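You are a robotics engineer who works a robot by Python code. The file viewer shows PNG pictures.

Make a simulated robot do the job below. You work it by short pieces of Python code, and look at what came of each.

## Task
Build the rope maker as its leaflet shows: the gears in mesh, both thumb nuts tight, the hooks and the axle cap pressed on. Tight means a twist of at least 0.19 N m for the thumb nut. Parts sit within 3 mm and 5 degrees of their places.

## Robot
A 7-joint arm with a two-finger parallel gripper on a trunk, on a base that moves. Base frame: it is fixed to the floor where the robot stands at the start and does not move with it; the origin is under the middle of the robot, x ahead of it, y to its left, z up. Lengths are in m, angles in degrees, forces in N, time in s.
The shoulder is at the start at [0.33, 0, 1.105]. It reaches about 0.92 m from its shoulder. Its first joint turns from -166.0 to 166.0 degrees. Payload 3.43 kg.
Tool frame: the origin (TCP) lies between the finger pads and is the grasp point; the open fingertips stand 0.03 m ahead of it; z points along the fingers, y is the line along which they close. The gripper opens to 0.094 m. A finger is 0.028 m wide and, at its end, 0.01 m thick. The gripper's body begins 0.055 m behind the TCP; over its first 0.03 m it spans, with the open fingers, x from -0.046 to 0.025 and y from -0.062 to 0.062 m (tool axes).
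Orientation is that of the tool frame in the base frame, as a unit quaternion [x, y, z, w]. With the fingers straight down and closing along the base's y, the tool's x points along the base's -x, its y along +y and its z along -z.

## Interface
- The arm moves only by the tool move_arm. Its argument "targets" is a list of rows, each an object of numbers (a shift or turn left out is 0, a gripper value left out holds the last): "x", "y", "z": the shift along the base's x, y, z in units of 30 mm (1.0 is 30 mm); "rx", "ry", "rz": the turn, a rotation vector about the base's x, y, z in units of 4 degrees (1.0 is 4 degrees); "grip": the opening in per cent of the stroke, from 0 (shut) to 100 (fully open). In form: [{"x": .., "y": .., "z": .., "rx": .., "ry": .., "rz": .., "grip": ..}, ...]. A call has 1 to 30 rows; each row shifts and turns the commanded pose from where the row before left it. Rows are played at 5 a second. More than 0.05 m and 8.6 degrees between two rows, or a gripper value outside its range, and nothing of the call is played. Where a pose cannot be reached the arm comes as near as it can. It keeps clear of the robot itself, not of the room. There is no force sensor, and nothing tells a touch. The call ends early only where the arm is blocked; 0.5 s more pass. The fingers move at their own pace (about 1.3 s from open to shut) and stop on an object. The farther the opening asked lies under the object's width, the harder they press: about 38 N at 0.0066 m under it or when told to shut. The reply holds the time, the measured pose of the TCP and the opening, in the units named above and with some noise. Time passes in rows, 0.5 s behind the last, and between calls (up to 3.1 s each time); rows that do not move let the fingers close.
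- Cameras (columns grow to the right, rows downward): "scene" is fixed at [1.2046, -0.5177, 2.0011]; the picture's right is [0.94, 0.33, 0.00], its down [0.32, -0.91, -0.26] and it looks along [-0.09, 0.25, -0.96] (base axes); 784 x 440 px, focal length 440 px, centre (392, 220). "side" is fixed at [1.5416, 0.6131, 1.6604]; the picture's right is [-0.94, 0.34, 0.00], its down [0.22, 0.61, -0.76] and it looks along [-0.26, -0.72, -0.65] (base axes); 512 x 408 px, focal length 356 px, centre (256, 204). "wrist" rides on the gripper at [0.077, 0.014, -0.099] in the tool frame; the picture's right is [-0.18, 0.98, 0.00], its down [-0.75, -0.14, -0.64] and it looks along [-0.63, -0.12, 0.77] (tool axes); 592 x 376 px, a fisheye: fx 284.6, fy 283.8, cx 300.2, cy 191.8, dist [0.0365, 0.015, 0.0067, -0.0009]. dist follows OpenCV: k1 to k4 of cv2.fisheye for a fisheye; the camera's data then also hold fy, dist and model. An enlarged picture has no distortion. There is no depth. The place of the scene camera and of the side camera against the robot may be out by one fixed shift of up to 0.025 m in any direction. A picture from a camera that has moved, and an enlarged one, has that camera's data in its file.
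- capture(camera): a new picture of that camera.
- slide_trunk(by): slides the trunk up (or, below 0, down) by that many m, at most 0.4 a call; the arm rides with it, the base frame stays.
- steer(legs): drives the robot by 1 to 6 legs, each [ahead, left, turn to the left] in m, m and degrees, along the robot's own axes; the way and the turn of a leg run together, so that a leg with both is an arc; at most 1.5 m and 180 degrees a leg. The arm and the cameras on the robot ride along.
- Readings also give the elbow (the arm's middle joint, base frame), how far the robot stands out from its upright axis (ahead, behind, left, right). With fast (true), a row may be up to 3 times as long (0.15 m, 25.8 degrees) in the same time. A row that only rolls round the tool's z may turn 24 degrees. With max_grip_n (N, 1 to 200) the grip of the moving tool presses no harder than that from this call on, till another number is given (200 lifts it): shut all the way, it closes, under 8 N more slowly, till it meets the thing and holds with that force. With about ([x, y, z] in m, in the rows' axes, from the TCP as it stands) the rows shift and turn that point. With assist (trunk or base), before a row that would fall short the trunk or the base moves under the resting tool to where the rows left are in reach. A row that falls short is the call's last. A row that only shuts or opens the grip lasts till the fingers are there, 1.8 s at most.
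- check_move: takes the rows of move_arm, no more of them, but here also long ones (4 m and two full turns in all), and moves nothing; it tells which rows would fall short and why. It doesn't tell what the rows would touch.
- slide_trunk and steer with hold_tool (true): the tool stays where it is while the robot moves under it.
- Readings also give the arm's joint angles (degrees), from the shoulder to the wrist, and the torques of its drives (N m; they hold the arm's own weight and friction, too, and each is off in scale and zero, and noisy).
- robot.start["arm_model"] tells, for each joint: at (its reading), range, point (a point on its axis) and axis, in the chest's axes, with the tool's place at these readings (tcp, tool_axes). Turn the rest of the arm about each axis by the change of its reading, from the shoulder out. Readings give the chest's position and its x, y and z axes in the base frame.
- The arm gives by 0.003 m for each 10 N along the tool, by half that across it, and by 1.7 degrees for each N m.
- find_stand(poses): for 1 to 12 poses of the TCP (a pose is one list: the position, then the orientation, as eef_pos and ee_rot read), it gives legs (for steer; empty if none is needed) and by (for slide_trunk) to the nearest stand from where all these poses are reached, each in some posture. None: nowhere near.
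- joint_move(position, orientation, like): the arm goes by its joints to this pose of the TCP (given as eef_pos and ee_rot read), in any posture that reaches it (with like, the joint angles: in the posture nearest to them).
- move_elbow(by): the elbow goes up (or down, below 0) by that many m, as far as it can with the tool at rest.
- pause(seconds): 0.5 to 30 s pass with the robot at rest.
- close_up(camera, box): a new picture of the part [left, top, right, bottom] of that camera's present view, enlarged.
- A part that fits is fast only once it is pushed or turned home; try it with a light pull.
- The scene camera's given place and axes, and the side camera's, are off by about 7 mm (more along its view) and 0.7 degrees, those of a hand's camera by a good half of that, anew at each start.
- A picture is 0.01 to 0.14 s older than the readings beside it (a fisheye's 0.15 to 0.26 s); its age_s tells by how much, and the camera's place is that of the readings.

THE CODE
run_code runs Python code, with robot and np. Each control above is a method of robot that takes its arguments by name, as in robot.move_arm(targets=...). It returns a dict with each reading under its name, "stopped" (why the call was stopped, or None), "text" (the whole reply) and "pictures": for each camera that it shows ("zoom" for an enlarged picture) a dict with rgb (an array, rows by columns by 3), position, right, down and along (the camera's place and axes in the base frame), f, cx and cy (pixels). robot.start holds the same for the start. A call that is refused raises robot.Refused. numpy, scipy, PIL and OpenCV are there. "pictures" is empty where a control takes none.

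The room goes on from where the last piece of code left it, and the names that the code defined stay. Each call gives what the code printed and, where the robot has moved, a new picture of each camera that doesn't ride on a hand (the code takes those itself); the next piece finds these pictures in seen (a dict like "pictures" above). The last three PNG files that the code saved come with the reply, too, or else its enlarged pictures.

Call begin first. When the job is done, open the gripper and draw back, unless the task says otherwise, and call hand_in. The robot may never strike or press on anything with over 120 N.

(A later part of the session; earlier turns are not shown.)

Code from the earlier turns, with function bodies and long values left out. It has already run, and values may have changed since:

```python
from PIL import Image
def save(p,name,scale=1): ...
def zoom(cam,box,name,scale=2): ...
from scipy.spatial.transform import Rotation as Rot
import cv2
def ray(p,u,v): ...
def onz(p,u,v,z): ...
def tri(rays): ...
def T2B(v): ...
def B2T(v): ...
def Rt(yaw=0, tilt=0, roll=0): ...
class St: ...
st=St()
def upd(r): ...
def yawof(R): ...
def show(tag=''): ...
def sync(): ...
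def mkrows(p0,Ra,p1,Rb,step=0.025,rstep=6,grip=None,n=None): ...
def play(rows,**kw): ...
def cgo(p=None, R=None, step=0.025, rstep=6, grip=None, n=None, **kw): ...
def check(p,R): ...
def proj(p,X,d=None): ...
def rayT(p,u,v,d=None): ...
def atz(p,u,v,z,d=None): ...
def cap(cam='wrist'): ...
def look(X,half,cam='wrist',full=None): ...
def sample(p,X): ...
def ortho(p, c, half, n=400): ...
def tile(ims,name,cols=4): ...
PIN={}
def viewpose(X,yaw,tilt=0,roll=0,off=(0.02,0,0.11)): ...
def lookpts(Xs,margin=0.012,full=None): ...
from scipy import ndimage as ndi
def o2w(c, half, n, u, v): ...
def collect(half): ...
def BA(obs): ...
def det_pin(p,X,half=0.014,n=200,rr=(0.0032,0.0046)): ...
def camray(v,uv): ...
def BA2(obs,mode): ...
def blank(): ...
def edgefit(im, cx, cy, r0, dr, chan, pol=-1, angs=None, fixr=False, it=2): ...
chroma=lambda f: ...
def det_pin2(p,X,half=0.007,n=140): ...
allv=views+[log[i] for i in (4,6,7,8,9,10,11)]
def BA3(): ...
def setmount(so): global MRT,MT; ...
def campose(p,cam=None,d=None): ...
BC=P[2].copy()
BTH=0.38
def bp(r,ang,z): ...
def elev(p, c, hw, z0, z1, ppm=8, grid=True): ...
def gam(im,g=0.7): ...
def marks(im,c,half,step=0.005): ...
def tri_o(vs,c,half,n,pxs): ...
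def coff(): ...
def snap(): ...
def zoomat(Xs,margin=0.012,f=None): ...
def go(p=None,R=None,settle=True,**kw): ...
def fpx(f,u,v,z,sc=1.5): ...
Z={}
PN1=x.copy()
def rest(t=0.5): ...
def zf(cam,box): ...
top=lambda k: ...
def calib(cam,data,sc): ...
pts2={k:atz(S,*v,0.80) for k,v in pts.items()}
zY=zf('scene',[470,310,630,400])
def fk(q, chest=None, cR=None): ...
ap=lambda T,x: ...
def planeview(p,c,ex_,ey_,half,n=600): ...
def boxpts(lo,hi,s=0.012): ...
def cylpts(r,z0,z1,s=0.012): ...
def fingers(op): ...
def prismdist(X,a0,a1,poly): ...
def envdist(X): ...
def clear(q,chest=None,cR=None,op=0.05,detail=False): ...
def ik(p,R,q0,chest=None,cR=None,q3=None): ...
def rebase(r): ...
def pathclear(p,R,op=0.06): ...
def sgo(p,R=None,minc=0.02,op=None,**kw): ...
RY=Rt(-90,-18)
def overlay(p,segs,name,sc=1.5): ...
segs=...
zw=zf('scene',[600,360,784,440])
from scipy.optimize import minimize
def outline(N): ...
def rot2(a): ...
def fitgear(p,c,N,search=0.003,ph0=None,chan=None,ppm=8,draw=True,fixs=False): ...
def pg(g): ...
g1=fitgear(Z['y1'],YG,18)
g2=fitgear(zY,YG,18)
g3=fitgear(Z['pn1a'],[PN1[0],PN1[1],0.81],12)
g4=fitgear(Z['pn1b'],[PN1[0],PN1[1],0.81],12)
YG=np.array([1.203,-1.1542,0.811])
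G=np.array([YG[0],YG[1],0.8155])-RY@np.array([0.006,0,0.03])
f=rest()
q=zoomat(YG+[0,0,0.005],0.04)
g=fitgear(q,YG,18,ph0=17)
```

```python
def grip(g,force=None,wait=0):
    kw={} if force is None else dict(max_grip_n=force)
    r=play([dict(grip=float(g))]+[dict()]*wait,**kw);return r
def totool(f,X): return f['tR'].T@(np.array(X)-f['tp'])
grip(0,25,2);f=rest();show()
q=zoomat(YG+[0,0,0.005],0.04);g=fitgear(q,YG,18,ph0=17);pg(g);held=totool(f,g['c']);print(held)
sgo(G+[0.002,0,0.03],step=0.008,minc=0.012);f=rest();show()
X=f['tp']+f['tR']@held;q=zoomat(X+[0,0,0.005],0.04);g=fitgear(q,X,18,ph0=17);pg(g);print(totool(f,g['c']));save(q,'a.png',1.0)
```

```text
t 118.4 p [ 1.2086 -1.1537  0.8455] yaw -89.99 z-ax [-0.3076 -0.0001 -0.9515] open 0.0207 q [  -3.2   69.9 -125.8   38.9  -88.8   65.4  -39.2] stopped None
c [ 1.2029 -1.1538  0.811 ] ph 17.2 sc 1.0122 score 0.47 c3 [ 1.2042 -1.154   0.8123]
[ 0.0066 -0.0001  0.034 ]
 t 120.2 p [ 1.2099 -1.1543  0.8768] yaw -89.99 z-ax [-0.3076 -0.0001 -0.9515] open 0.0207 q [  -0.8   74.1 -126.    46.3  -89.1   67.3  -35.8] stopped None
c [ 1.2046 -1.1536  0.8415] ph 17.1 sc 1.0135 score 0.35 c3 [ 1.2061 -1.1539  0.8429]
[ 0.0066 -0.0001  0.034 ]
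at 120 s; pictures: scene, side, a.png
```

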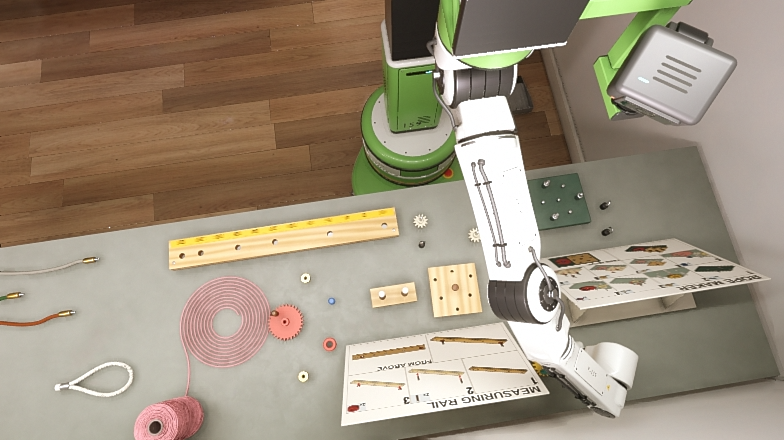

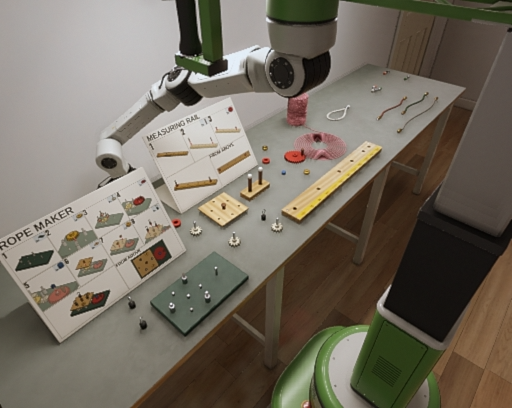

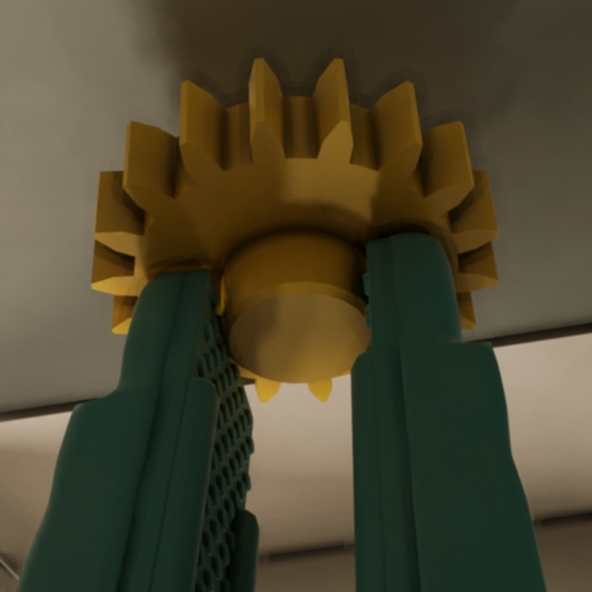

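```python
for z_ in (0.95,1.04,1.15):
    sgo([1.213,-1.154,z_],minc=0.015);print(clear(st.q,op=st.open,detail=True),st.q)
sgo([1.20,-1.0,1.16]);show()
rebase(robot.steer(legs=[[-0.22,0.0,0]]))
rebase(robot.slide_trunk(by=-0.08))
blank()
```

```text
{'fore-wall': 0.041, 'hand-L1': 0.041, 'hand-L2': 0.052, 'hand-wall': 0.085} [   3.3   82.5 -123.1   58.7  -89.3   72.9  -31.1]
{'fore-wall': 0.04, 'hand-L2': 0.056, 'hand-L1': 0.057, 'hand-wall': 0.085} [   6.8   91.8 -119.8   68.2  -85.9   78.7  -29.1]
{'fore-wall': 0.04, 'hand-L2': 0.084, 'hand-wall': 0.084, 'hand-L1': 0.106} [   9.8  101.7 -114.5   73.7  -80.3   85.9  -30. ]
 t 125.7 p [ 1.2009 -1.001   1.1597] yaw -90.10 z-ax [-0.3077  0.0002 -0.9515] open 0.0207 q [  15.8  107.1 -111.7  106.7  -80.2   82.9   -4.5] stopped None
 t 128.1 p [ 1.1996 -0.7781  1.1607] yaw -90.10 z-ax [-0.3095  0.0007 -0.9509] open 0.0207 q [  15.9  107.  -111.7  106.7  -80.2   82.9   -4.6] stopped None
chest [ 1.026  -0.424   1.3933] elbow [ 0.9618 -0.7781  1.486 ] [-0.589, 0.021] [0.9479, 0.4032, -61.7]
 t 130.2 p [ 1.1999 -0.7783  1.0796] yaw -90.09 z-ax [-0.304  -0.0008 -0.9527] open 0.0207 q [  15.8  106.8 -111.7  106.6  -80.4   82.9   -4.5] stopped None
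chest [ 1.0268 -0.4245  1.3146] elbow [ 0.96   -0.7794  1.4061] [-0.509, 0.101] [0.9479, 0.4031, -61.7]
at 130 s; pictures: scene, side, z.png
```

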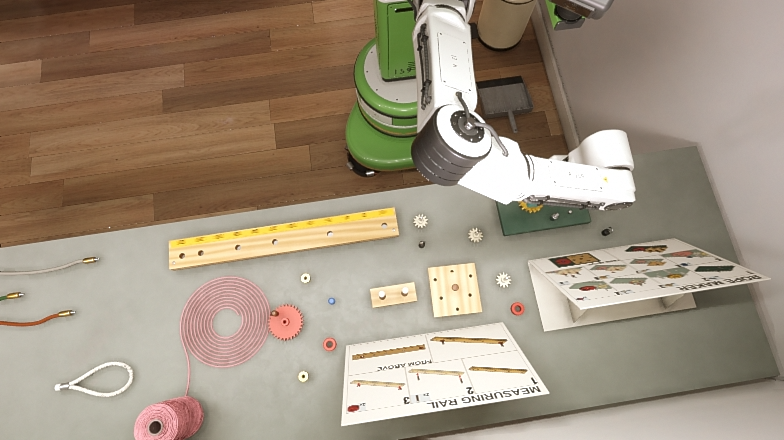

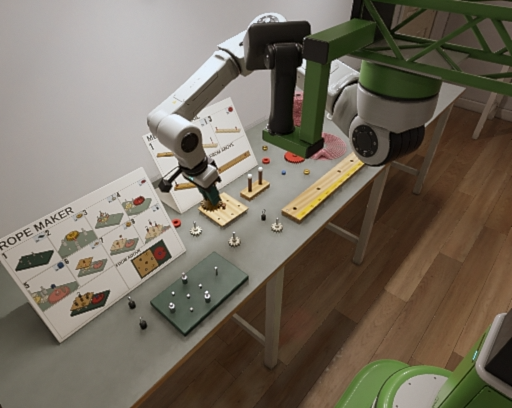

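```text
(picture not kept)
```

```python
held=np.array([0.0070,-0.0001,0.0333])
RYP=Rt(-20,-18)
def tcpfor(X,R,h): return np.array(X)-R@np.array(h)
sgo(tcpfor([BC[0]-0.03,BC[1],0.93],RYP,held),RYP,rstep=7);rest()
sgo(tcpfor([BC[0],BC[1],0.875],RYP,held),RYP);f=rest();show();print(coff(),len(st.offs))
q=zoomat([PIN['c'],PIN['p1'],PIN['p2'],PIN['sf'],f['tp']+f['tR']@held],0.02);save(q,'a.png',1.5)
```

```text
t 134.8 p [ 1.3539 -0.7273  0.9082] yaw -19.83 z-ax [-0.1034 -0.2936 -0.9503] open 0.0207 q [ -11.7   90.1 -122.4   97.  -109.1   70.4  -43.8] stopped None
[-0.0007  0.0005 -0.0001] 3
at 135 s; pictures: scene, side, a.png
```

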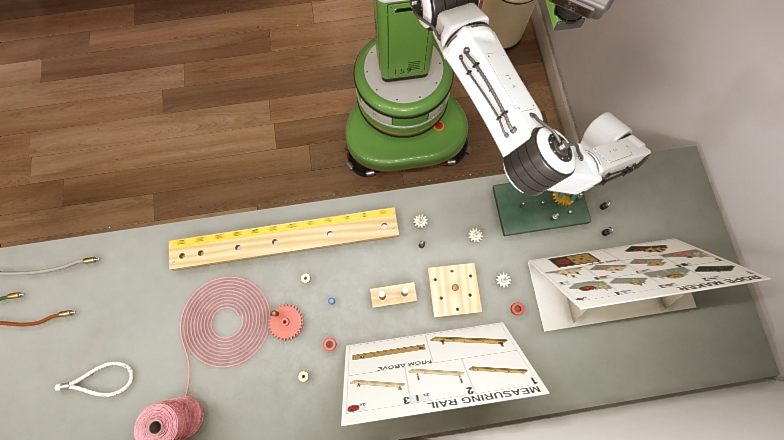

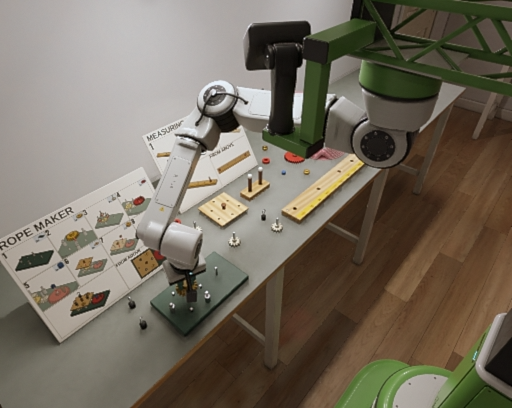

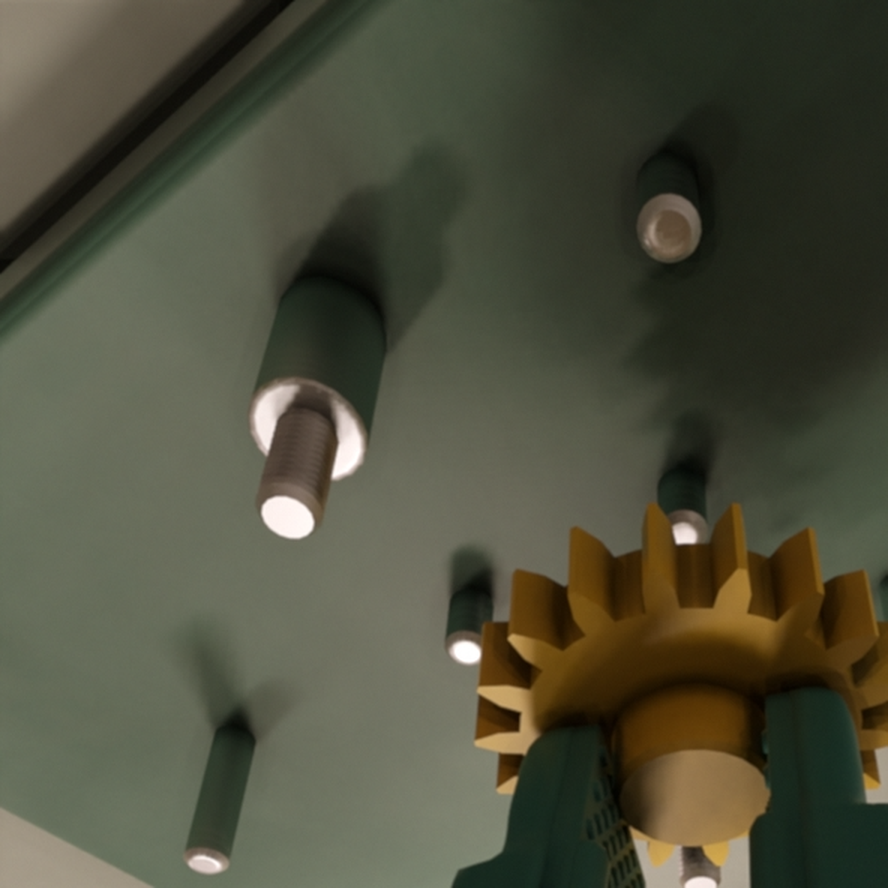

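```python
def circ3(c,r,n=48,a0=0,a1=360):
    t=np.radians(np.linspace(a0,a1,n,endpoint=(a1-a0<360)));return np.array(c)+np.c_[r*np.cos(t),r*np.sin(t),0*t]
def drawpts(p,sets,name=None,sc=1.5,g=0.75):
    im=gam(cv2.resize(p['rgb'],None,fx=sc,fy=sc,interpolation=cv2.INTER_CUBIC),g).copy()
    for X,col in sets:
        for u in proj(p,X)*sc-0.5:
            if abs(u).max()<3000: cv2.circle(im,(int(round(u[0]*16)),int(round(u[1]*16))),10,col,-1,cv2.LINE_AA,4)
    if name: Image.fromarray(im).save(name)
    return im
def basefeat(p,keys=None):
    # sample points with tangents, for arcs that show well
    o=campose(p)[0];out=[]
    def arc(k,c,r,a0,a1,n):
        az=np.degrees(np.arctan2(o[1]-c[1],o[0]-c[0]));X=circ3(c,r,n,az+a0,az+a1);T=np.cross([0,0,1.],X-c);out.append((k,X,T/r))
    for k in (keys or ['ax','p1','c','p2','p3','sr','sf','sb']):
        c=PIN[k]
        if k in('sf','sb','sr'):
            arc(k,np.r_[c[:2],0.8426],0.007,-100,100,20)
            if k!='sr': arc(k,c,0.0033,0,360,16);continue
            c=c-[0,0,0.0015]
        steep=np.hypot(*(o-c)[:2])<(o-c)[2]*1.0
        if steep: arc(k,c,0.004,0,360,20)
        else: arc(k,c,0.004,-100,100,14);arc(k,c+[0,0,0.0015],0.0025,130,230,6)
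    return out
def edgealign(p,feats,w0=0.0018,sig=0.0012,verbose=True):
    # find shift t of the model (world) that puts its samples on picture edges
    I=cv2.GaussianBlur(np.log(p['rgb'].astype(np.float32)+15),(0,0),1.0)[...,0]
    X=np.concatenate([f[1] for f in feats]);T=np.concatenate([f[2] for f in feats]);lab=np.concatenate([[f[0]]*len(f[1]) for f in feats])
    o,M=campose(p);uv=proj(p,X);ok=(uv.min(1)>8)&(uv[:,0]<I.shape[1]-8)&(uv[:,1]<I.shape[0]-8)
    X,T,lab,uv=X[ok],T[ok],lab[ok],uv[ok];tg=proj(p,X+T*1e-4)-uv;tg/=np.linalg.norm(tg,axis=1)[:,None];nr=np.c_[tg[:,1],-tg[:,0]]
    gx=cv2.Sobel(I,cv2.CV_32F,1,0)/8;gy=cv2.Sobel(I,cv2.CV_32F,0,1)/8
    def val(t,gx,gy):
        u=proj(p,X+t/1000)-0.5;a=ndi.map_coordinates(gx,u.T[::-1],order=1);b=ndi.map_coordinates(gy,u.T[::-1],order=1)
        return -(a*nr[:,0]+b*nr[:,1])*sgn
    cen=np.array([uv[lab==k].mean(0) for k in lab]);sgn=np.ones(len(X))
    sgn=np.sign(((proj(p,X+np.cross(T,[0,0,1.])*1e-4)-uv)*nr).sum(1))
    best=None
    g2=[cv2.GaussianBlur(g,(0,0),2.5) for g in (gx,gy)]
    cost=lambda t,G,s: -np.tanh(val(t,*G)/s).sum()+0.5*((t/(sig*1000))**2).sum()*0.5
    for t0 in [np.zeros(3)]+[np.array([a,b,0.]) for a in(-1,1) for b in (-1,1)]:
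        r=minimize(cost,t0,args=(g2,0.08),method='Nelder-Mead',options=dict(initial_simplex=np.vstack([t0,t0+np.eye(3)*0.5]),xatol=0.02))
        r=minimize(cost,r.x,args=((gx,gy),0.2),method='Nelder-Mead',options=dict(initial_simplex=np.vstack([r.x,r.x+np.eye(3)*0.2]),xatol=0.01))
        if best is None or r.fun<best.fun: best=r
    v=np.tanh(val(best.x,gx,gy)/0.2)
    if verbose: print('model shift mm',np.round(best.x,2),{str(k):round(float(v[lab==k].mean()),2) for k in dict.fromkeys(lab)})
    return best.x/1000,X
for vi in (0,3,6,9,18): edgealign(allv[vi],basefeat(allv[vi]))
t,X=edgealign(q,basefeat(q,['ax','p1','p2','sf']))
drawpts(q,[(X+t,(255,0,0))],'a.png')
```

```text
model shift mm [ 0.03 -0.05 -0.24] {'ax': 0.45, 'p1': 0.72, 'c': 0.83, 'p2': 0.61, 'p3': 0.72, 'sr': 0.56, 'sf': 0.68, 'sb': 0.67}
model shift mm [0.06 0.03 0.08] {'ax': 0.58, 'p1': 0.48, 'c': 0.65, 'p3': 0.44, 'sr': 0.53, 'sf': 0.53, 'sb': 0.69}
model shift mm [ 0.11  0.01 -0.59] {'p1': 0.71, 'c': 0.66, 'p2': 0.65, 'p3': 0.65, 'sr': 0.38, 'sf': 0.5, 'sb': 0.48}
model shift mm [0.05 0.08 0.01] {'p1': 0.64, 'c': 0.65, 'p2': 0.8, 'p3': 0.73, 'sr': 0.57, 'sf': 0.6, 'sb': 0.46}
model shift mm [-0.15 -0.12 -0.43] {'p1': 0.5, 'c': 0.34, 'p2': 0.25, 'p3': 0.5, 'sf': 0.66}
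model shift mm [ 0.01 -0.56 -0.29] {'ax': 0.54, 'p1': 0.37, 'p2': 0.82, 'sf': 0.57}
at 135 s; pictures: a.png
```

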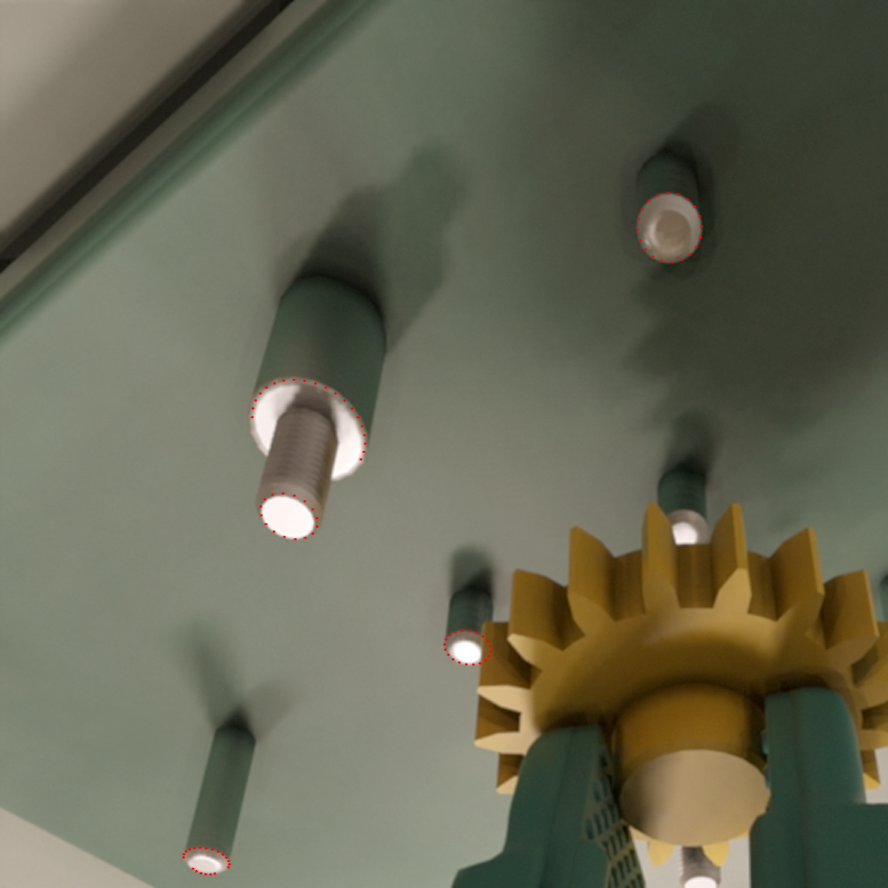

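```python
def loc(keys,extra=None,pause=True):
    f=rest() if pause else snap()
    P_=[PIN[k] for k in keys]+([] if extra is None else list(extra))
    q=zoomat(P_,0.012);t,X=edgealign(q,basefeat(q,keys))
    for d in (q,f): d['o']=d['o']-t;d['tp']=d['tp']-t
    q['X']=X;st.tp=f['tp'];return q
def hover(Xt,h,keys,tol=0.0004,up=0.008,tries=3):
    for i in range(tries):
        q=loc(keys);X=q['tp']+q['tR']@h;e=np.array(Xt)-X
        print('part at',X,'err mm',np.round(e*1000,2),'tilt',np.round(np.degrees(Rot.from_matrix(q['tR']@st.cR.T).as_rotvec()),2))
        if np.hypot(*e[:2])<tol or i==tries-1: return q,X
        P=st.cp+[e[0],e[1],0];cgo(P+[0,0,up]);cgo(P,step=0.004)
sgo(tcpfor([BC[0],BC[1],0.846],RYP,held),RYP,step=0.008)
q,X=hover([BC[0],BC[1],0.846],held,['ax','p2','sf'])
drawpts(q,[(q['X'],(255,0,0))],'a.png',1.2)
sd=look(BC,0.06,'side');tile([gam(elev(sd,BC,0.045,0.79,0.88,7))],'b.png')
```

```text
model shift mm [-0.94  0.36  0.43] {'ax': 0.45, 'p2': 0.84, 'sf': 0.57}
part at [ 1.3531 -0.732   0.846 ] err mm [-0.69  0.7   0.02] tilt [-0.14  0.22  0.06]
model shift mm [-0.08 -0.49  0.21] {'ax': 0.47, 'p2': 0.86, 'sf': 0.56}
part at [ 1.3519 -0.7308  0.8466] err mm [ 0.57 -0.56 -0.63] tilt [-0.23  0.06  0.11]
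model shift mm [ 0.12 -0.23 -0.23] {'ax': 0.47, 'p2': 0.85, 'sf': 0.57}
part at [ 1.3519 -0.7316  0.8462] err mm [ 0.56  0.28 -0.18] tilt [-0.11  0.2   0.09]
at 140 s; pictures: scene, side, a.png, b.png
```

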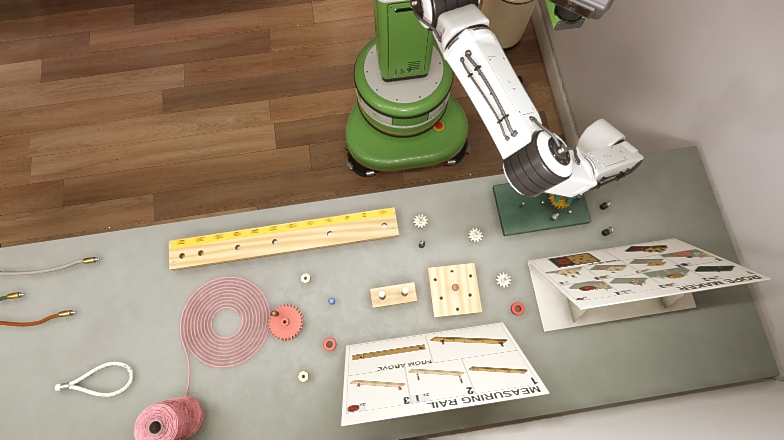

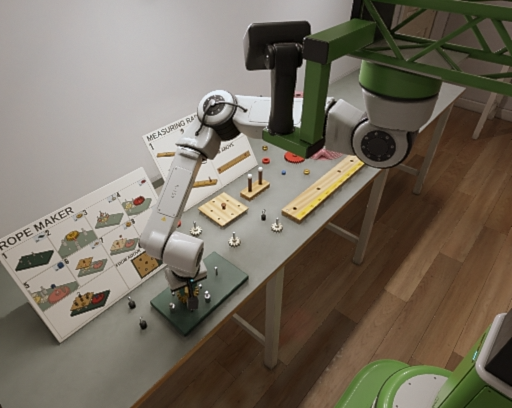

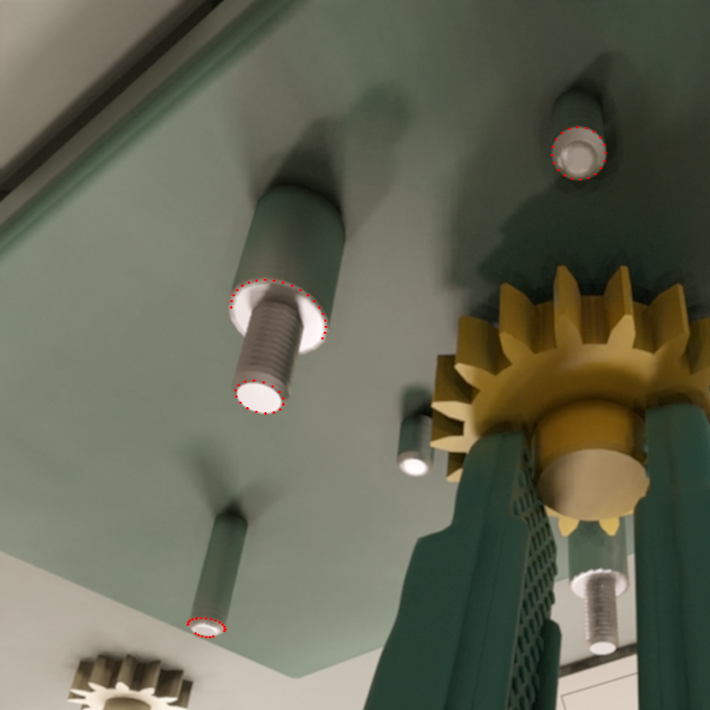

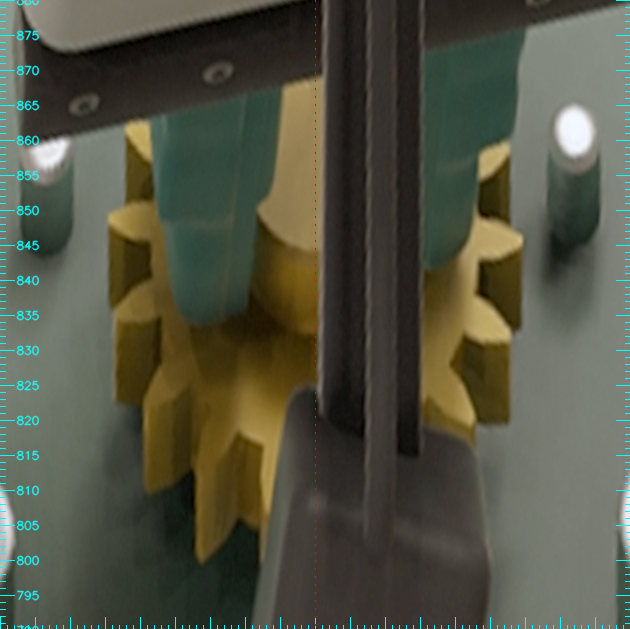

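```python
def lower(h,keys,steps,z0,lagmax=0.0022):
    st.contact=True;zc=z0
    for dz in steps:
        cgo(st.cp-[0,0,dz],step=0.002);zc-=dz
        q=loc(keys);X=q['tp']+q['tR']@h
        print('want z %.4f'%zc,'part',X,'lag %.1f'%((X[2]-zc)*1000),'tilt',np.round(np.degrees(Rot.from_matrix(q['tR']@st.cR.T).as_rotvec()),2),st.tau)
        if X[2]-zc>lagmax: print('held up');break
    return q,X
q,X=lower(held,['ax','p2','sf'],[0.004,0.003,0.004,0.003,0.002],0.8462)
drawpts(q,[(q['X'],(255,0,0))],'a.png',1.2)
```

```text
model shift mm [-0.4  -0.46  0.43] {'ax': 0.35, 'p2': 0.85, 'sf': 0.56}
want z 0.8422 part [ 1.3527 -0.7316  0.8416] lag -0.6 tilt [-0.1   0.17  0.08] [-0.96 19.62  8.5   1.76  0.39  0.16  0.27]
model shift mm [-0.48 -0.46  0.03] {'ax': 0.28, 'p2': 0.85, 'sf': 0.55}
want z 0.8392 part [ 1.3529 -0.7311  0.8392] lag 0.0 tilt [-0.17  0.14  0.28] [-1.   19.74  8.5   1.21  0.32  0.1   0.23]
model shift mm [-0.56 -0.2   0.79] {'ax': 0.25, 'p2': 0.86, 'sf': 0.55}
want z 0.8352 part [ 1.3528 -0.7314  0.8355] lag 0.3 tilt [-0.13  0.21  0.09] [-0.64 19.81  8.53  1.34  0.26  0.11  0.16]
model shift mm [-0.76  0.    0.65] {'ax': 0.23, 'p2': 0.85, 'sf': 0.55}
want z 0.8322 part [ 1.3528 -0.7314  0.8328] lag 0.6 tilt [-0.16  0.29  0.17] [-0.79 19.74  8.43  1.57  0.22  0.08  0.24]
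model shift mm [-0.18 -0.65  0.9 ] {'ax': 0.22, 'p2': 0.85, 'sf': 0.54}
want z 0.8302 part [ 1.3526 -0.7315  0.8313] lag 1.1 tilt [-0.21  0.1   0.01] [-1.2  18.32  7.69  1.32  0.19 -0.13  0.18]
at 146 s; pictures: scene, side, a.png
```

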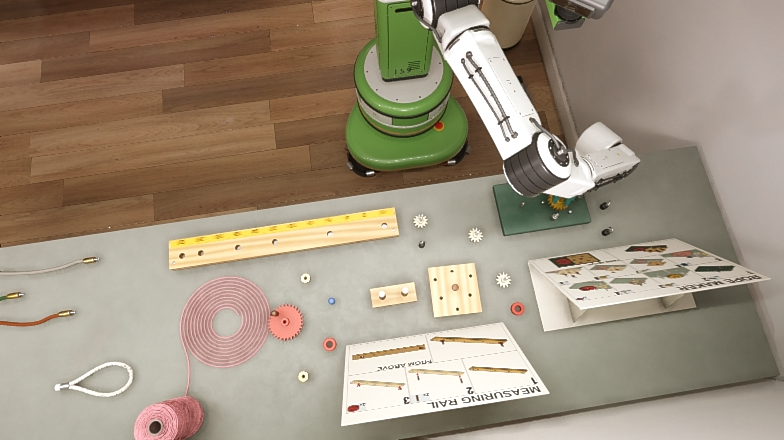

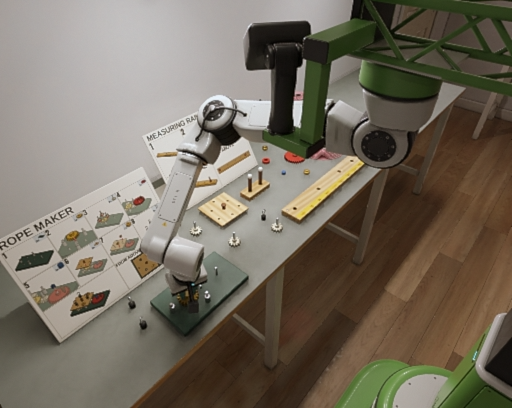

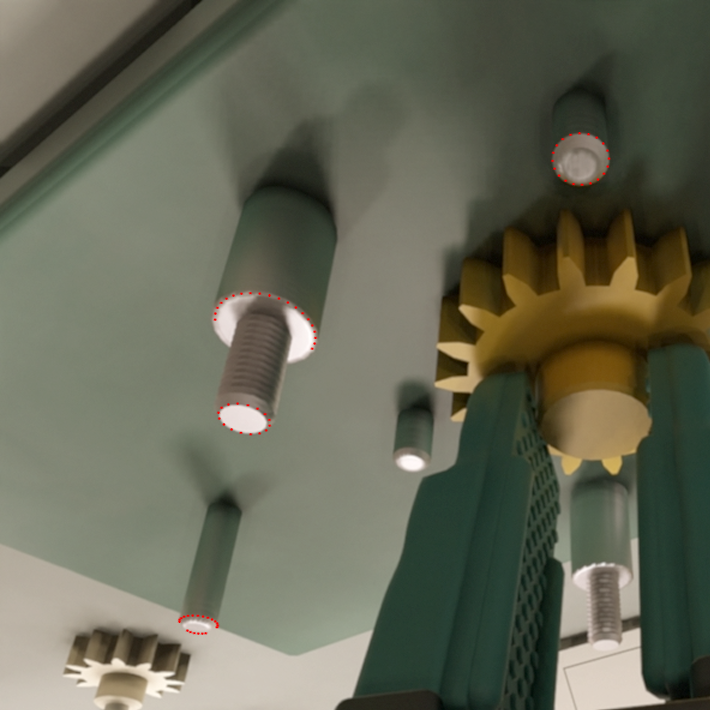

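```python
cgo(st.cp+[0,0,0.0005]);grip(36,25,1);cgo(st.cp+[0,0,0.04],step=0.01);st.contact=False
Pp,R=viewpose(PIN['c'],0,0,0,(0.045,0,0.09));sgo(Pp,R,grip=60)
q=loc(['p1','p2','p3','sf','sb','sr']);g=fitgear(q,[BC[0],BC[1],0.8313],18);pg(g);print((g['c']-BC)*1000)
YPH=g['ph'];tile([gam(g['im'])],'a.png')
```

```text
model shift mm [ 0.24  0.25 -0.5 ] {'p1': 0.39, 'p2': 0.31, 'p3': 0.78, 'sf': 0.59, 'sb': 0.67, 'sr': 0.37}
c [ 1.3526 -0.7316  0.8313] ph 7.2 sc 1.0130 score 0.98 c3 [ 1.3529 -0.7311  0.8337]
[ 0.208  -0.2435  1.4865]
at 151 s; pictures: scene, side, a.png
```

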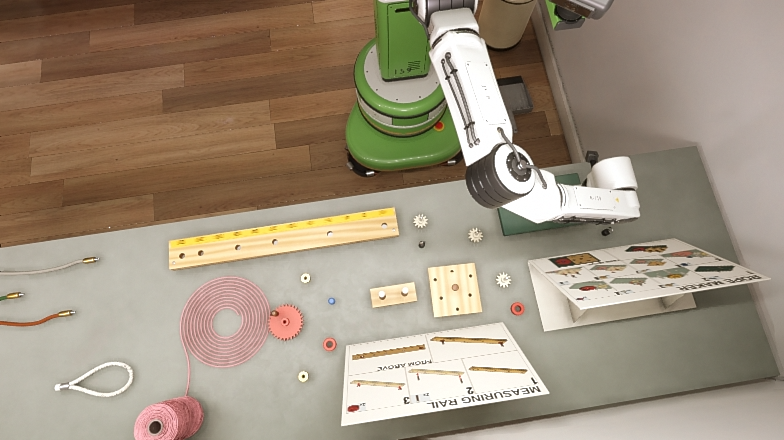

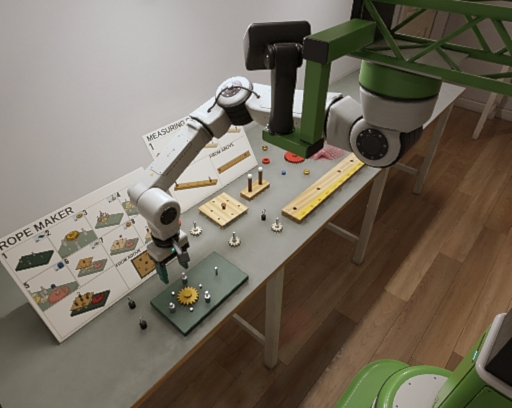

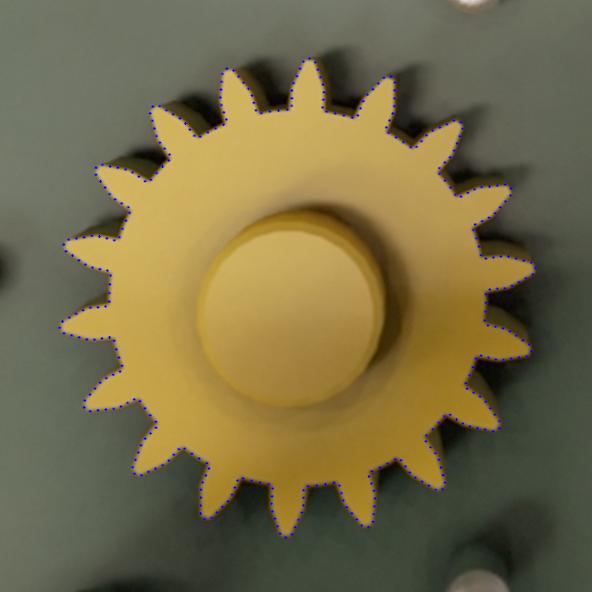

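```python
FZ=0.8115
def meshphase(phA,NA,theta,NB):
    uA=((theta-phA)/(360/NA))%1;return (theta+180-(0.5-uA)*360/NB)%(360/NB)
def wrap(x,p): return (x+p/2)%p-p/2
def see_pinion(X0,yaw=0,search=0.005):
    R=Rt(yaw);sgo([X0[0],X0[1],0.95],R,grip=45);sgo([X0[0],X0[1],0.90],R);f=rest()
    q=zoomat([X0[0],X0[1],0.82],0.035);g=fitgear(q,[X0[0],X0[1],FZ],12,search);pg(g);return g,q
g,q=see_pinion(pts2['pinion2']);tile([g['im'],elev(q,g['c'],0.03,0.79,0.86,7)],'a.png')
```

```text
c [ 1.1052 -0.794   0.8115] ph 10.7 sc 1.0102 score 0.86 c3 [ 1.1053 -0.7931  0.8134]
at 154 s; pictures: scene, side, a.png
```

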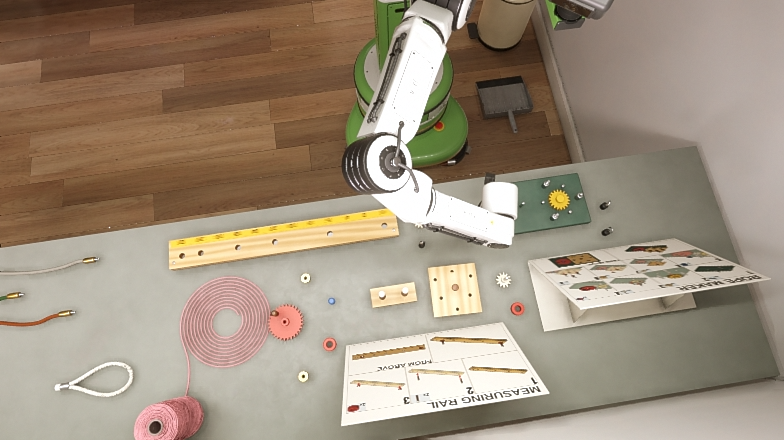

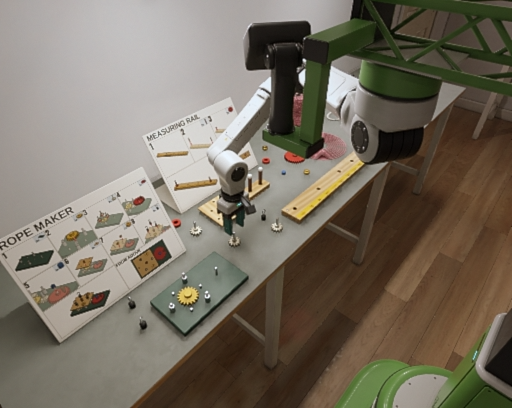

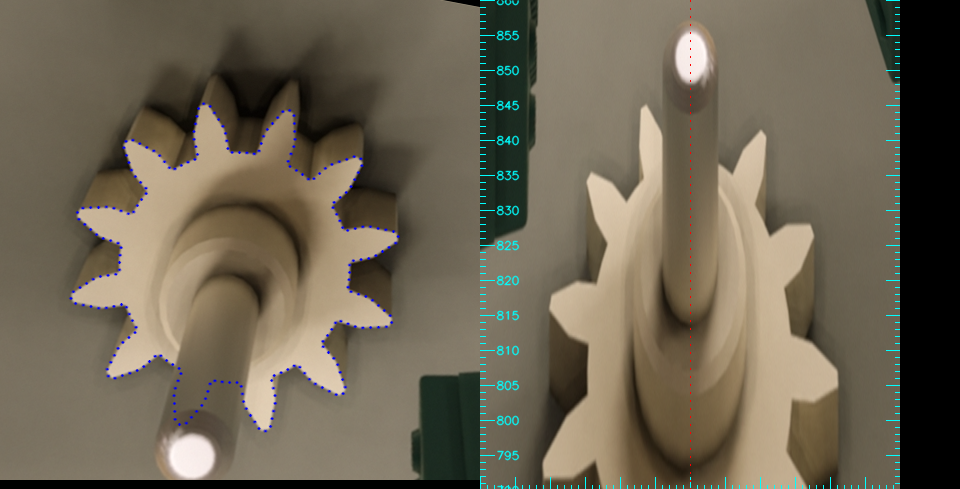

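```python
def pick_pinion(g,yaw=0):
    c=g['c'];R=Rt(yaw)
    sgo([c[0],c[1],0.8565],R,step=0.012,grip=30);f=rest();q=zoomat([c[0],c[1],0.818],0.03);g=fitgear(q,c,12,0.0016,g['ph']);pg(g);h0=totool(f,g['c']);print('before closing',h0*1000)
    grip(0,25,2);f=rest();q=zoomat([c[0],c[1],0.818],0.03);g=fitgear(q,g['c'],12,0.0016,g['ph']);pg(g);h=totool(f,g['c']);print('closed',h*1000,st.open,f['tp'])
    cgo(st.cp+[0,0,0.03],step=0.01);f=rest();X=f['tp']+f['tR']@h;q=zoomat(X+[0,0,0.006],0.03);g=fitgear(q,X,12,0.0016,g['ph']);pg(g);h=totool(f,g['c']);print('lifted',h*1000,st.open)
    return h,(g['ph']-yawof(f['tR']))%30,g,q
h,phr,g,q=pick_pinion(g);print(phr);tile([g['im'],q['rgb']],'a.png')
```

```text
c [ 1.1051 -0.7947  0.8115] ph 10.7 sc 1.0078 score 0.56 c3 [ 1.1053 -0.794   0.8126]
before closing [-0.87   -0.0763 44.7335]
c [ 1.1052 -0.7938  0.8115] ph 10.9 sc 1.0094 score 0.43 c3 [ 1.1054 -0.793   0.8129]
closed [-0.6422  0.0361 44.5354] 0.0066 [ 1.1052 -0.793   0.856 ]
c [ 1.1052 -0.7936  0.8424] ph 9.7 sc 1.0291 score 0.19 c3 [ 1.1057 -0.7912  0.8465]
lifted [-0.2035 -0.2743 44.534 ] 0.0066
9.615954648171803
at 160 s; pictures: scene, side, a.png
```

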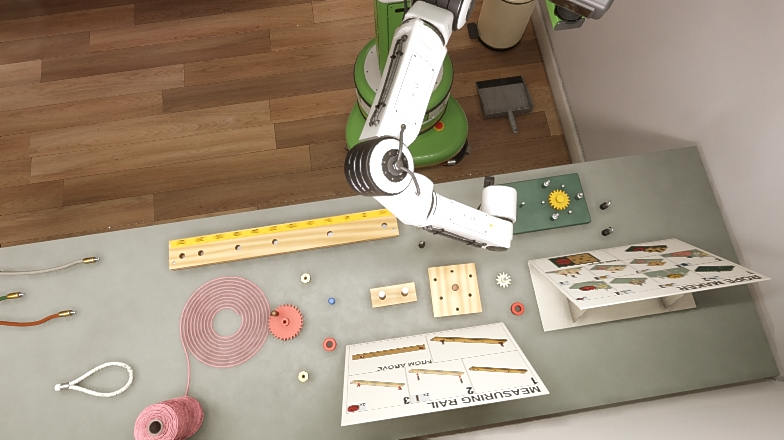

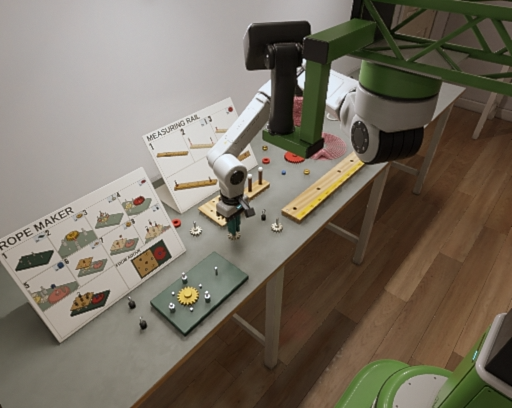

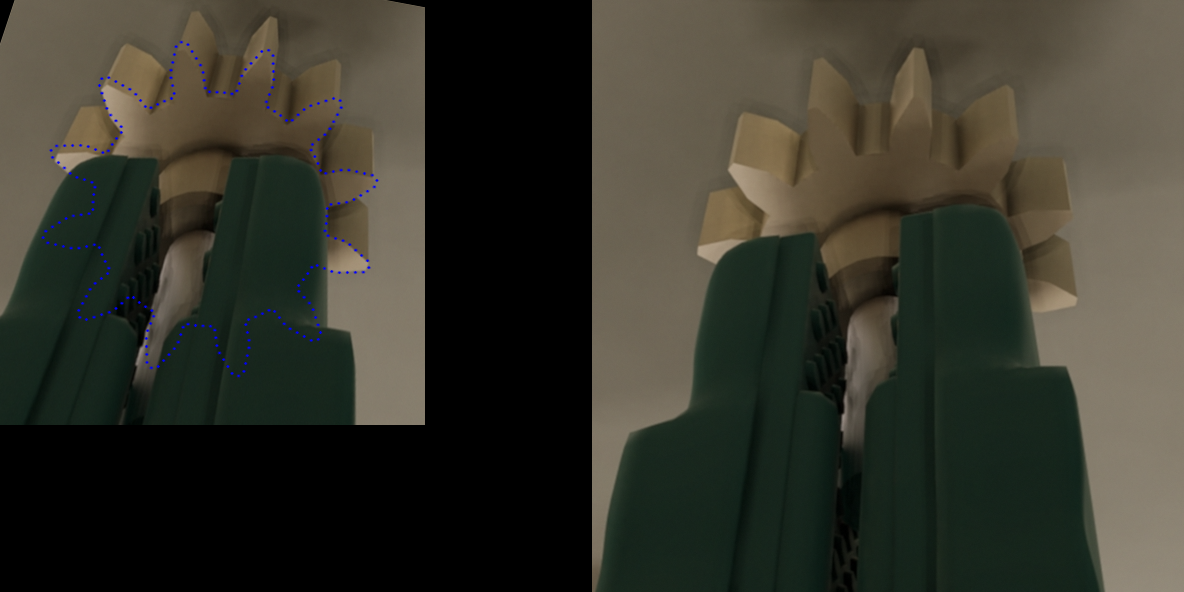

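```python
h=np.array([-0.0007,0,0.0446]);phr=10.75
ANG={'p1':180+BTH,'p2':60+BTH,'p3':-60+BTH}
def hover_pinion(k,h,phr,keys,yaw0=0):
    phB=meshphase(YPH,18,ANG[k],12);yaw=yaw0+wrap(phB-phr-yaw0,30);R=Rt(yaw);print('phB',phB,'yaw',yaw)
    sgo([st.p[0],st.p[1],0.95]);P=PIN[k]
    sgo(tcpfor([P[0],P[1],0.90],R,h),R);rest()
    sgo(tcpfor([P[0],P[1],0.8475],R,h),R,step=0.012)
    return hover([P[0],P[1],0.8475],h,keys,tol=0.0005)
keys=['p1','p2','sf','sr','sb']
q,X=hover_pinion('p3',h,phr,keys)
gy=fitgear(q,[BC[0],BC[1],0.8313],18,0.0008,YPH);pg(gy)
drawpts(q,[(q['X'],(255,0,0))],'a.png',1.3)
```

```text
phB 5.212941890273967 yaw -5.537058109726033
model shift mm [-1.1  -0.5  -0.74] {'p1': 0.43, 'p2': 0.28, 'sf': 0.61, 'sr': 0.51, 'sb': 0.81}
part at [ 1.3764 -0.7701  0.8479] err mm [-1.17 -0.08 -0.36] tilt [-0.21  0.2   0.44]
model shift mm [-0.74 -0.36 -0.89] {'p1': 0.42, 'p2': 0.27, 'sf': 0.61, 'sr': 0.5, 'sb': 0.81}
part at [ 1.3751 -0.7702  0.8483] err mm [ 0.12  0.11 -0.77] tilt [-0.09  0.15  0.32]
c [ 1.3528 -0.7316  0.8313] ph 7.1 sc 1.0137 score 0.92 c3 [ 1.3535 -0.731   0.8335]
at 168 s; pictures: scene, side, a.png
```

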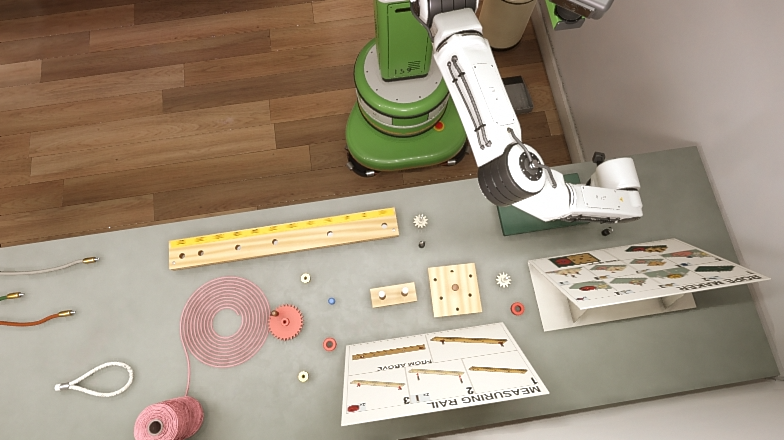

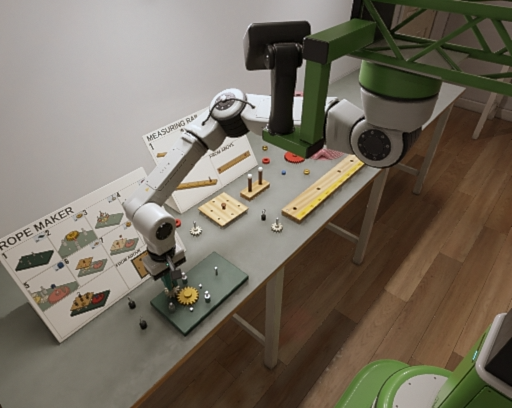

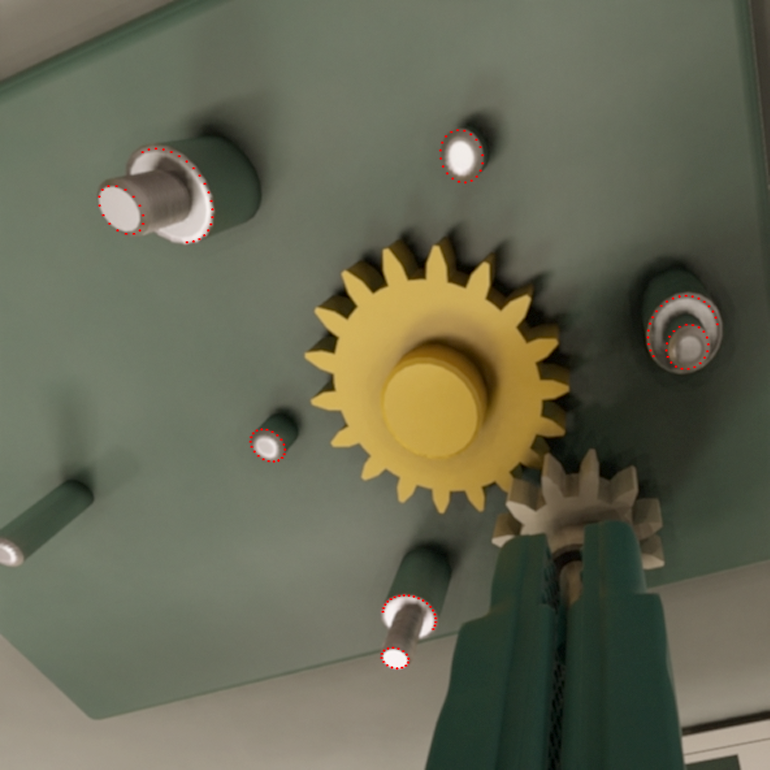

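```python
q,X=lower(h,keys,[0.004,0.003,0.004,0.004,0.003],X[2])
zz=zoomat(PIN['p3']+[-0.005,0.012,0],0.03)
save(zz,'a.png',1.0)
```

```text
model shift mm [-0.4  -0.28  0.22] {'p1': 0.43, 'p2': 0.38, 'sf': 0.59, 'sr': 0.45, 'sb': 0.79}
want z 0.8443 part [ 1.374  -0.7704  0.843 ] lag -1.3 tilt [-0.24  0.17  0.38] [-0.72 21.12  9.29  1.34  0.65 -0.08  0.26]
model shift mm [-0.5  -0.47 -0.71] {'p1': 0.42, 'p2': 0.27, 'sf': 0.6, 'sr': 0.53, 'sb': 0.8}
want z 0.8413 part [ 1.375  -0.77    0.8398] lag -1.5 tilt [-0.06  0.04  0.39] [-0.89 20.91  9.29  1.13  0.6  -0.02  0.21]
model shift mm [-0.16  0.29  0.25] {'p1': 0.43, 'p2': 0.39, 'sf': 0.58, 'sr': 0.48, 'sb': 0.79}
want z 0.8373 part [ 1.3748 -0.7698  0.8357] lag -1.6 tilt [-0.13  0.13  0.37] [-1.08 19.86  8.76  1.57  0.74 -0.06  0.13]
model shift mm [ 0.34 -0.38  0.18] {'p1': 0.43, 'p2': 0.36, 'sf': 0.59, 'sr': 0.49, 'sb': 0.8}
want z 0.8333 part [ 1.375  -0.7701  0.8323] lag -1.0 tilt [-0.11  0.08  0.33] [-0.24 20.48  8.6   1.37  0.69 -0.13  0.19]
model shift mm [0.21 0.01 0.17] {'p1': 0.44, 'p2': 0.38, 'sf': 0.59, 'sr': 0.52, 'sb': 0.79}
want z 0.8303 part [ 1.375  -0.7705  0.8308] lag 0.6 tilt [-0.23  0.01  0.29] [-0.02 18.92  6.6   1.    0.27 -0.07  0.17]
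at 174 s; pictures: scene, side, a.png
```

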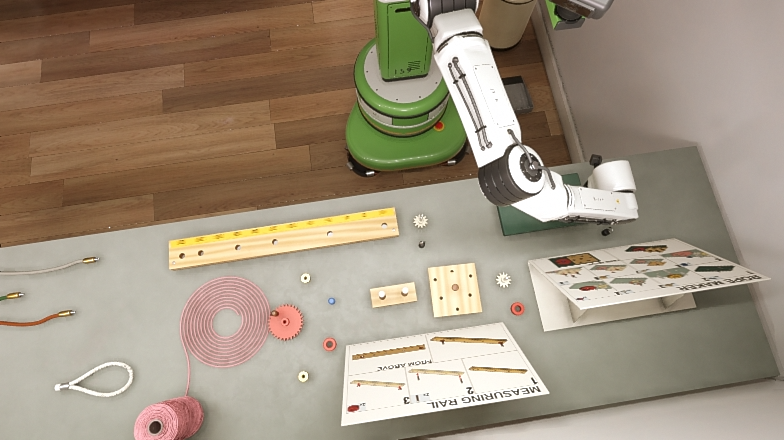

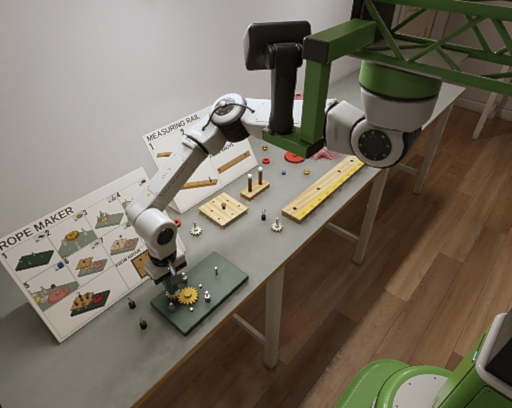

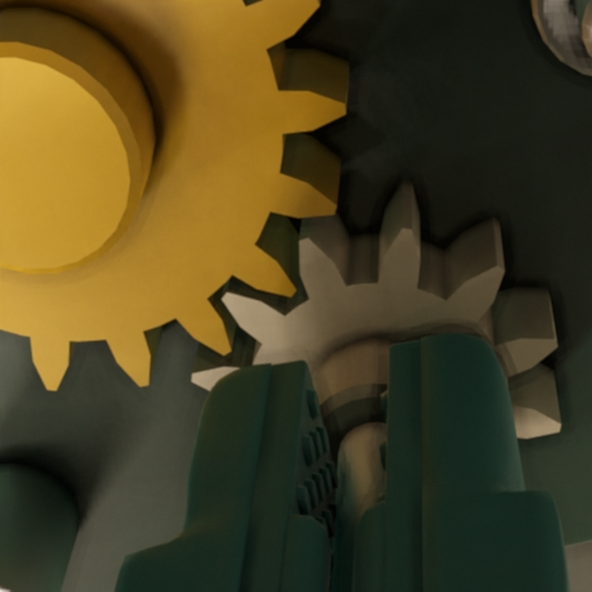

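```python
def release(g=28,up=0.05,back=0.001):
    cgo(st.cp+[0,0,back]);grip(g,25,1);cgo(st.cp+[0,0,up],step=0.012);st.contact=False
release()
q=loc(['p1','p2','sf','sr','sb']);gy=fitgear(q,[BC[0],BC[1],0.8313],18,0.0008,YPH);pg(gy);YPH=gy['ph']
g=fitgear(q,np.r_[PIN['p3'][:2],0.8313],12,0.0016);pg(g);print(g['c']-PIN['p3'],meshphase(YPH,18,ANG['p3'],12))
for yaw in (-30,0,20,40,55):
    qq,e=ik(np.array([1.156,-0.928,0.856]),Rt(yaw),st.q);print(yaw,np.round(qq),clear(qq,op=0.04,detail=True))
blank()
```

```text
model shift mm [-0.53  0.34 -0.96] {'p1': 0.4, 'p2': 0.38, 'sf': 0.61, 'sr': 0.45, 'sb': 0.82}
c [ 1.3527 -0.7316  0.8313] ph 7.2 sc 1.0118 score 0.97 c3 [ 1.3532 -0.7312  0.8336]
c [ 1.3754 -0.7703  0.8313] ph 5.4 sc 1.0216 score 0.89 c3 [ 1.3759 -0.7685  0.8354]
[ 0.0002 -0.0001  0.0015] 5.09837584170657
-30 [  21.   82. -123.   70.  -87.   57.  -99.] {'hand-L1': 0.012, 'fore-L1': 0.076, 'hand-L2': 0.092, 'fore-L2': 0.126}
0 [  21.   81. -122.   70.  -87.   57. -129.] {'hand-L1': 0.013, 'fore-L1': 0.076, 'hand-L2': 0.096, 'fore-L2': 0.126}
20 [  21.   81. -122.   70.  -88.   57. -149.] {'hand-L1': 0.001, 'fore-L1': 0.076, 'hand-L2': 0.085, 'fore-L2': 0.126}
40 [  21.   81. -122.   70.  -88.   57. -169.] {'hand-L1': 0.014, 'fore-L1': 0.076, 'hand-L2': 0.077, 'fore-L2': 0.126}
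55 [  19.   86. -128.   75.  -90.   51. -172.] {'hand-L1': 0.026, 'fore-L1': 0.079, 'hand-L2': 0.08, 'fore-L2': 0.144}
at 177 s; pictures: scene, side, z.png
```

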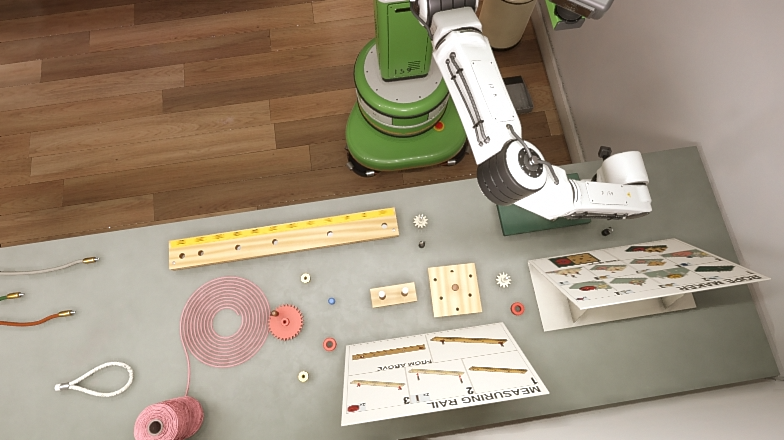

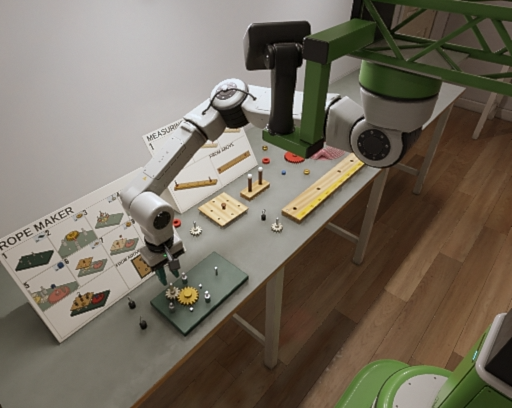

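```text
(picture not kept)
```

```python
best=[]
for yaw in (-15,-40,-50,-60,-70,-80):
    qq,e=ik(np.array([1.156,-0.928,0.856]),Rt(yaw),st.q);best.append((clear(qq,op=0.04),yaw))
print(best);yaw=max(best)[1]
sgo([st.p[0],st.p[1],0.95]);sgo([1.15,-0.80,0.95],Rt(yaw),rstep=8)
g,q=see_pinion(pts2['pinion3'],yaw);tile([g['im']],'a.png');print(clear(st.q,op=st.open,detail=True))
```

```text
[(0.015, -15), (0.01, -40), (0.014, -50), (0.021, -60), (0.016, -70), (0.004, -80)]
c [ 1.1558 -0.9282  0.8115] ph 20.3 sc 1.0076 score 0.87 c3 [ 1.1565 -0.9279  0.8129]
{'hand-L1': 0.018, 'fore-L1': 0.089, 'hand-L2': 0.1, 'fore-L2': 0.149}
at 184 s; pictures: scene, side, a.png
```

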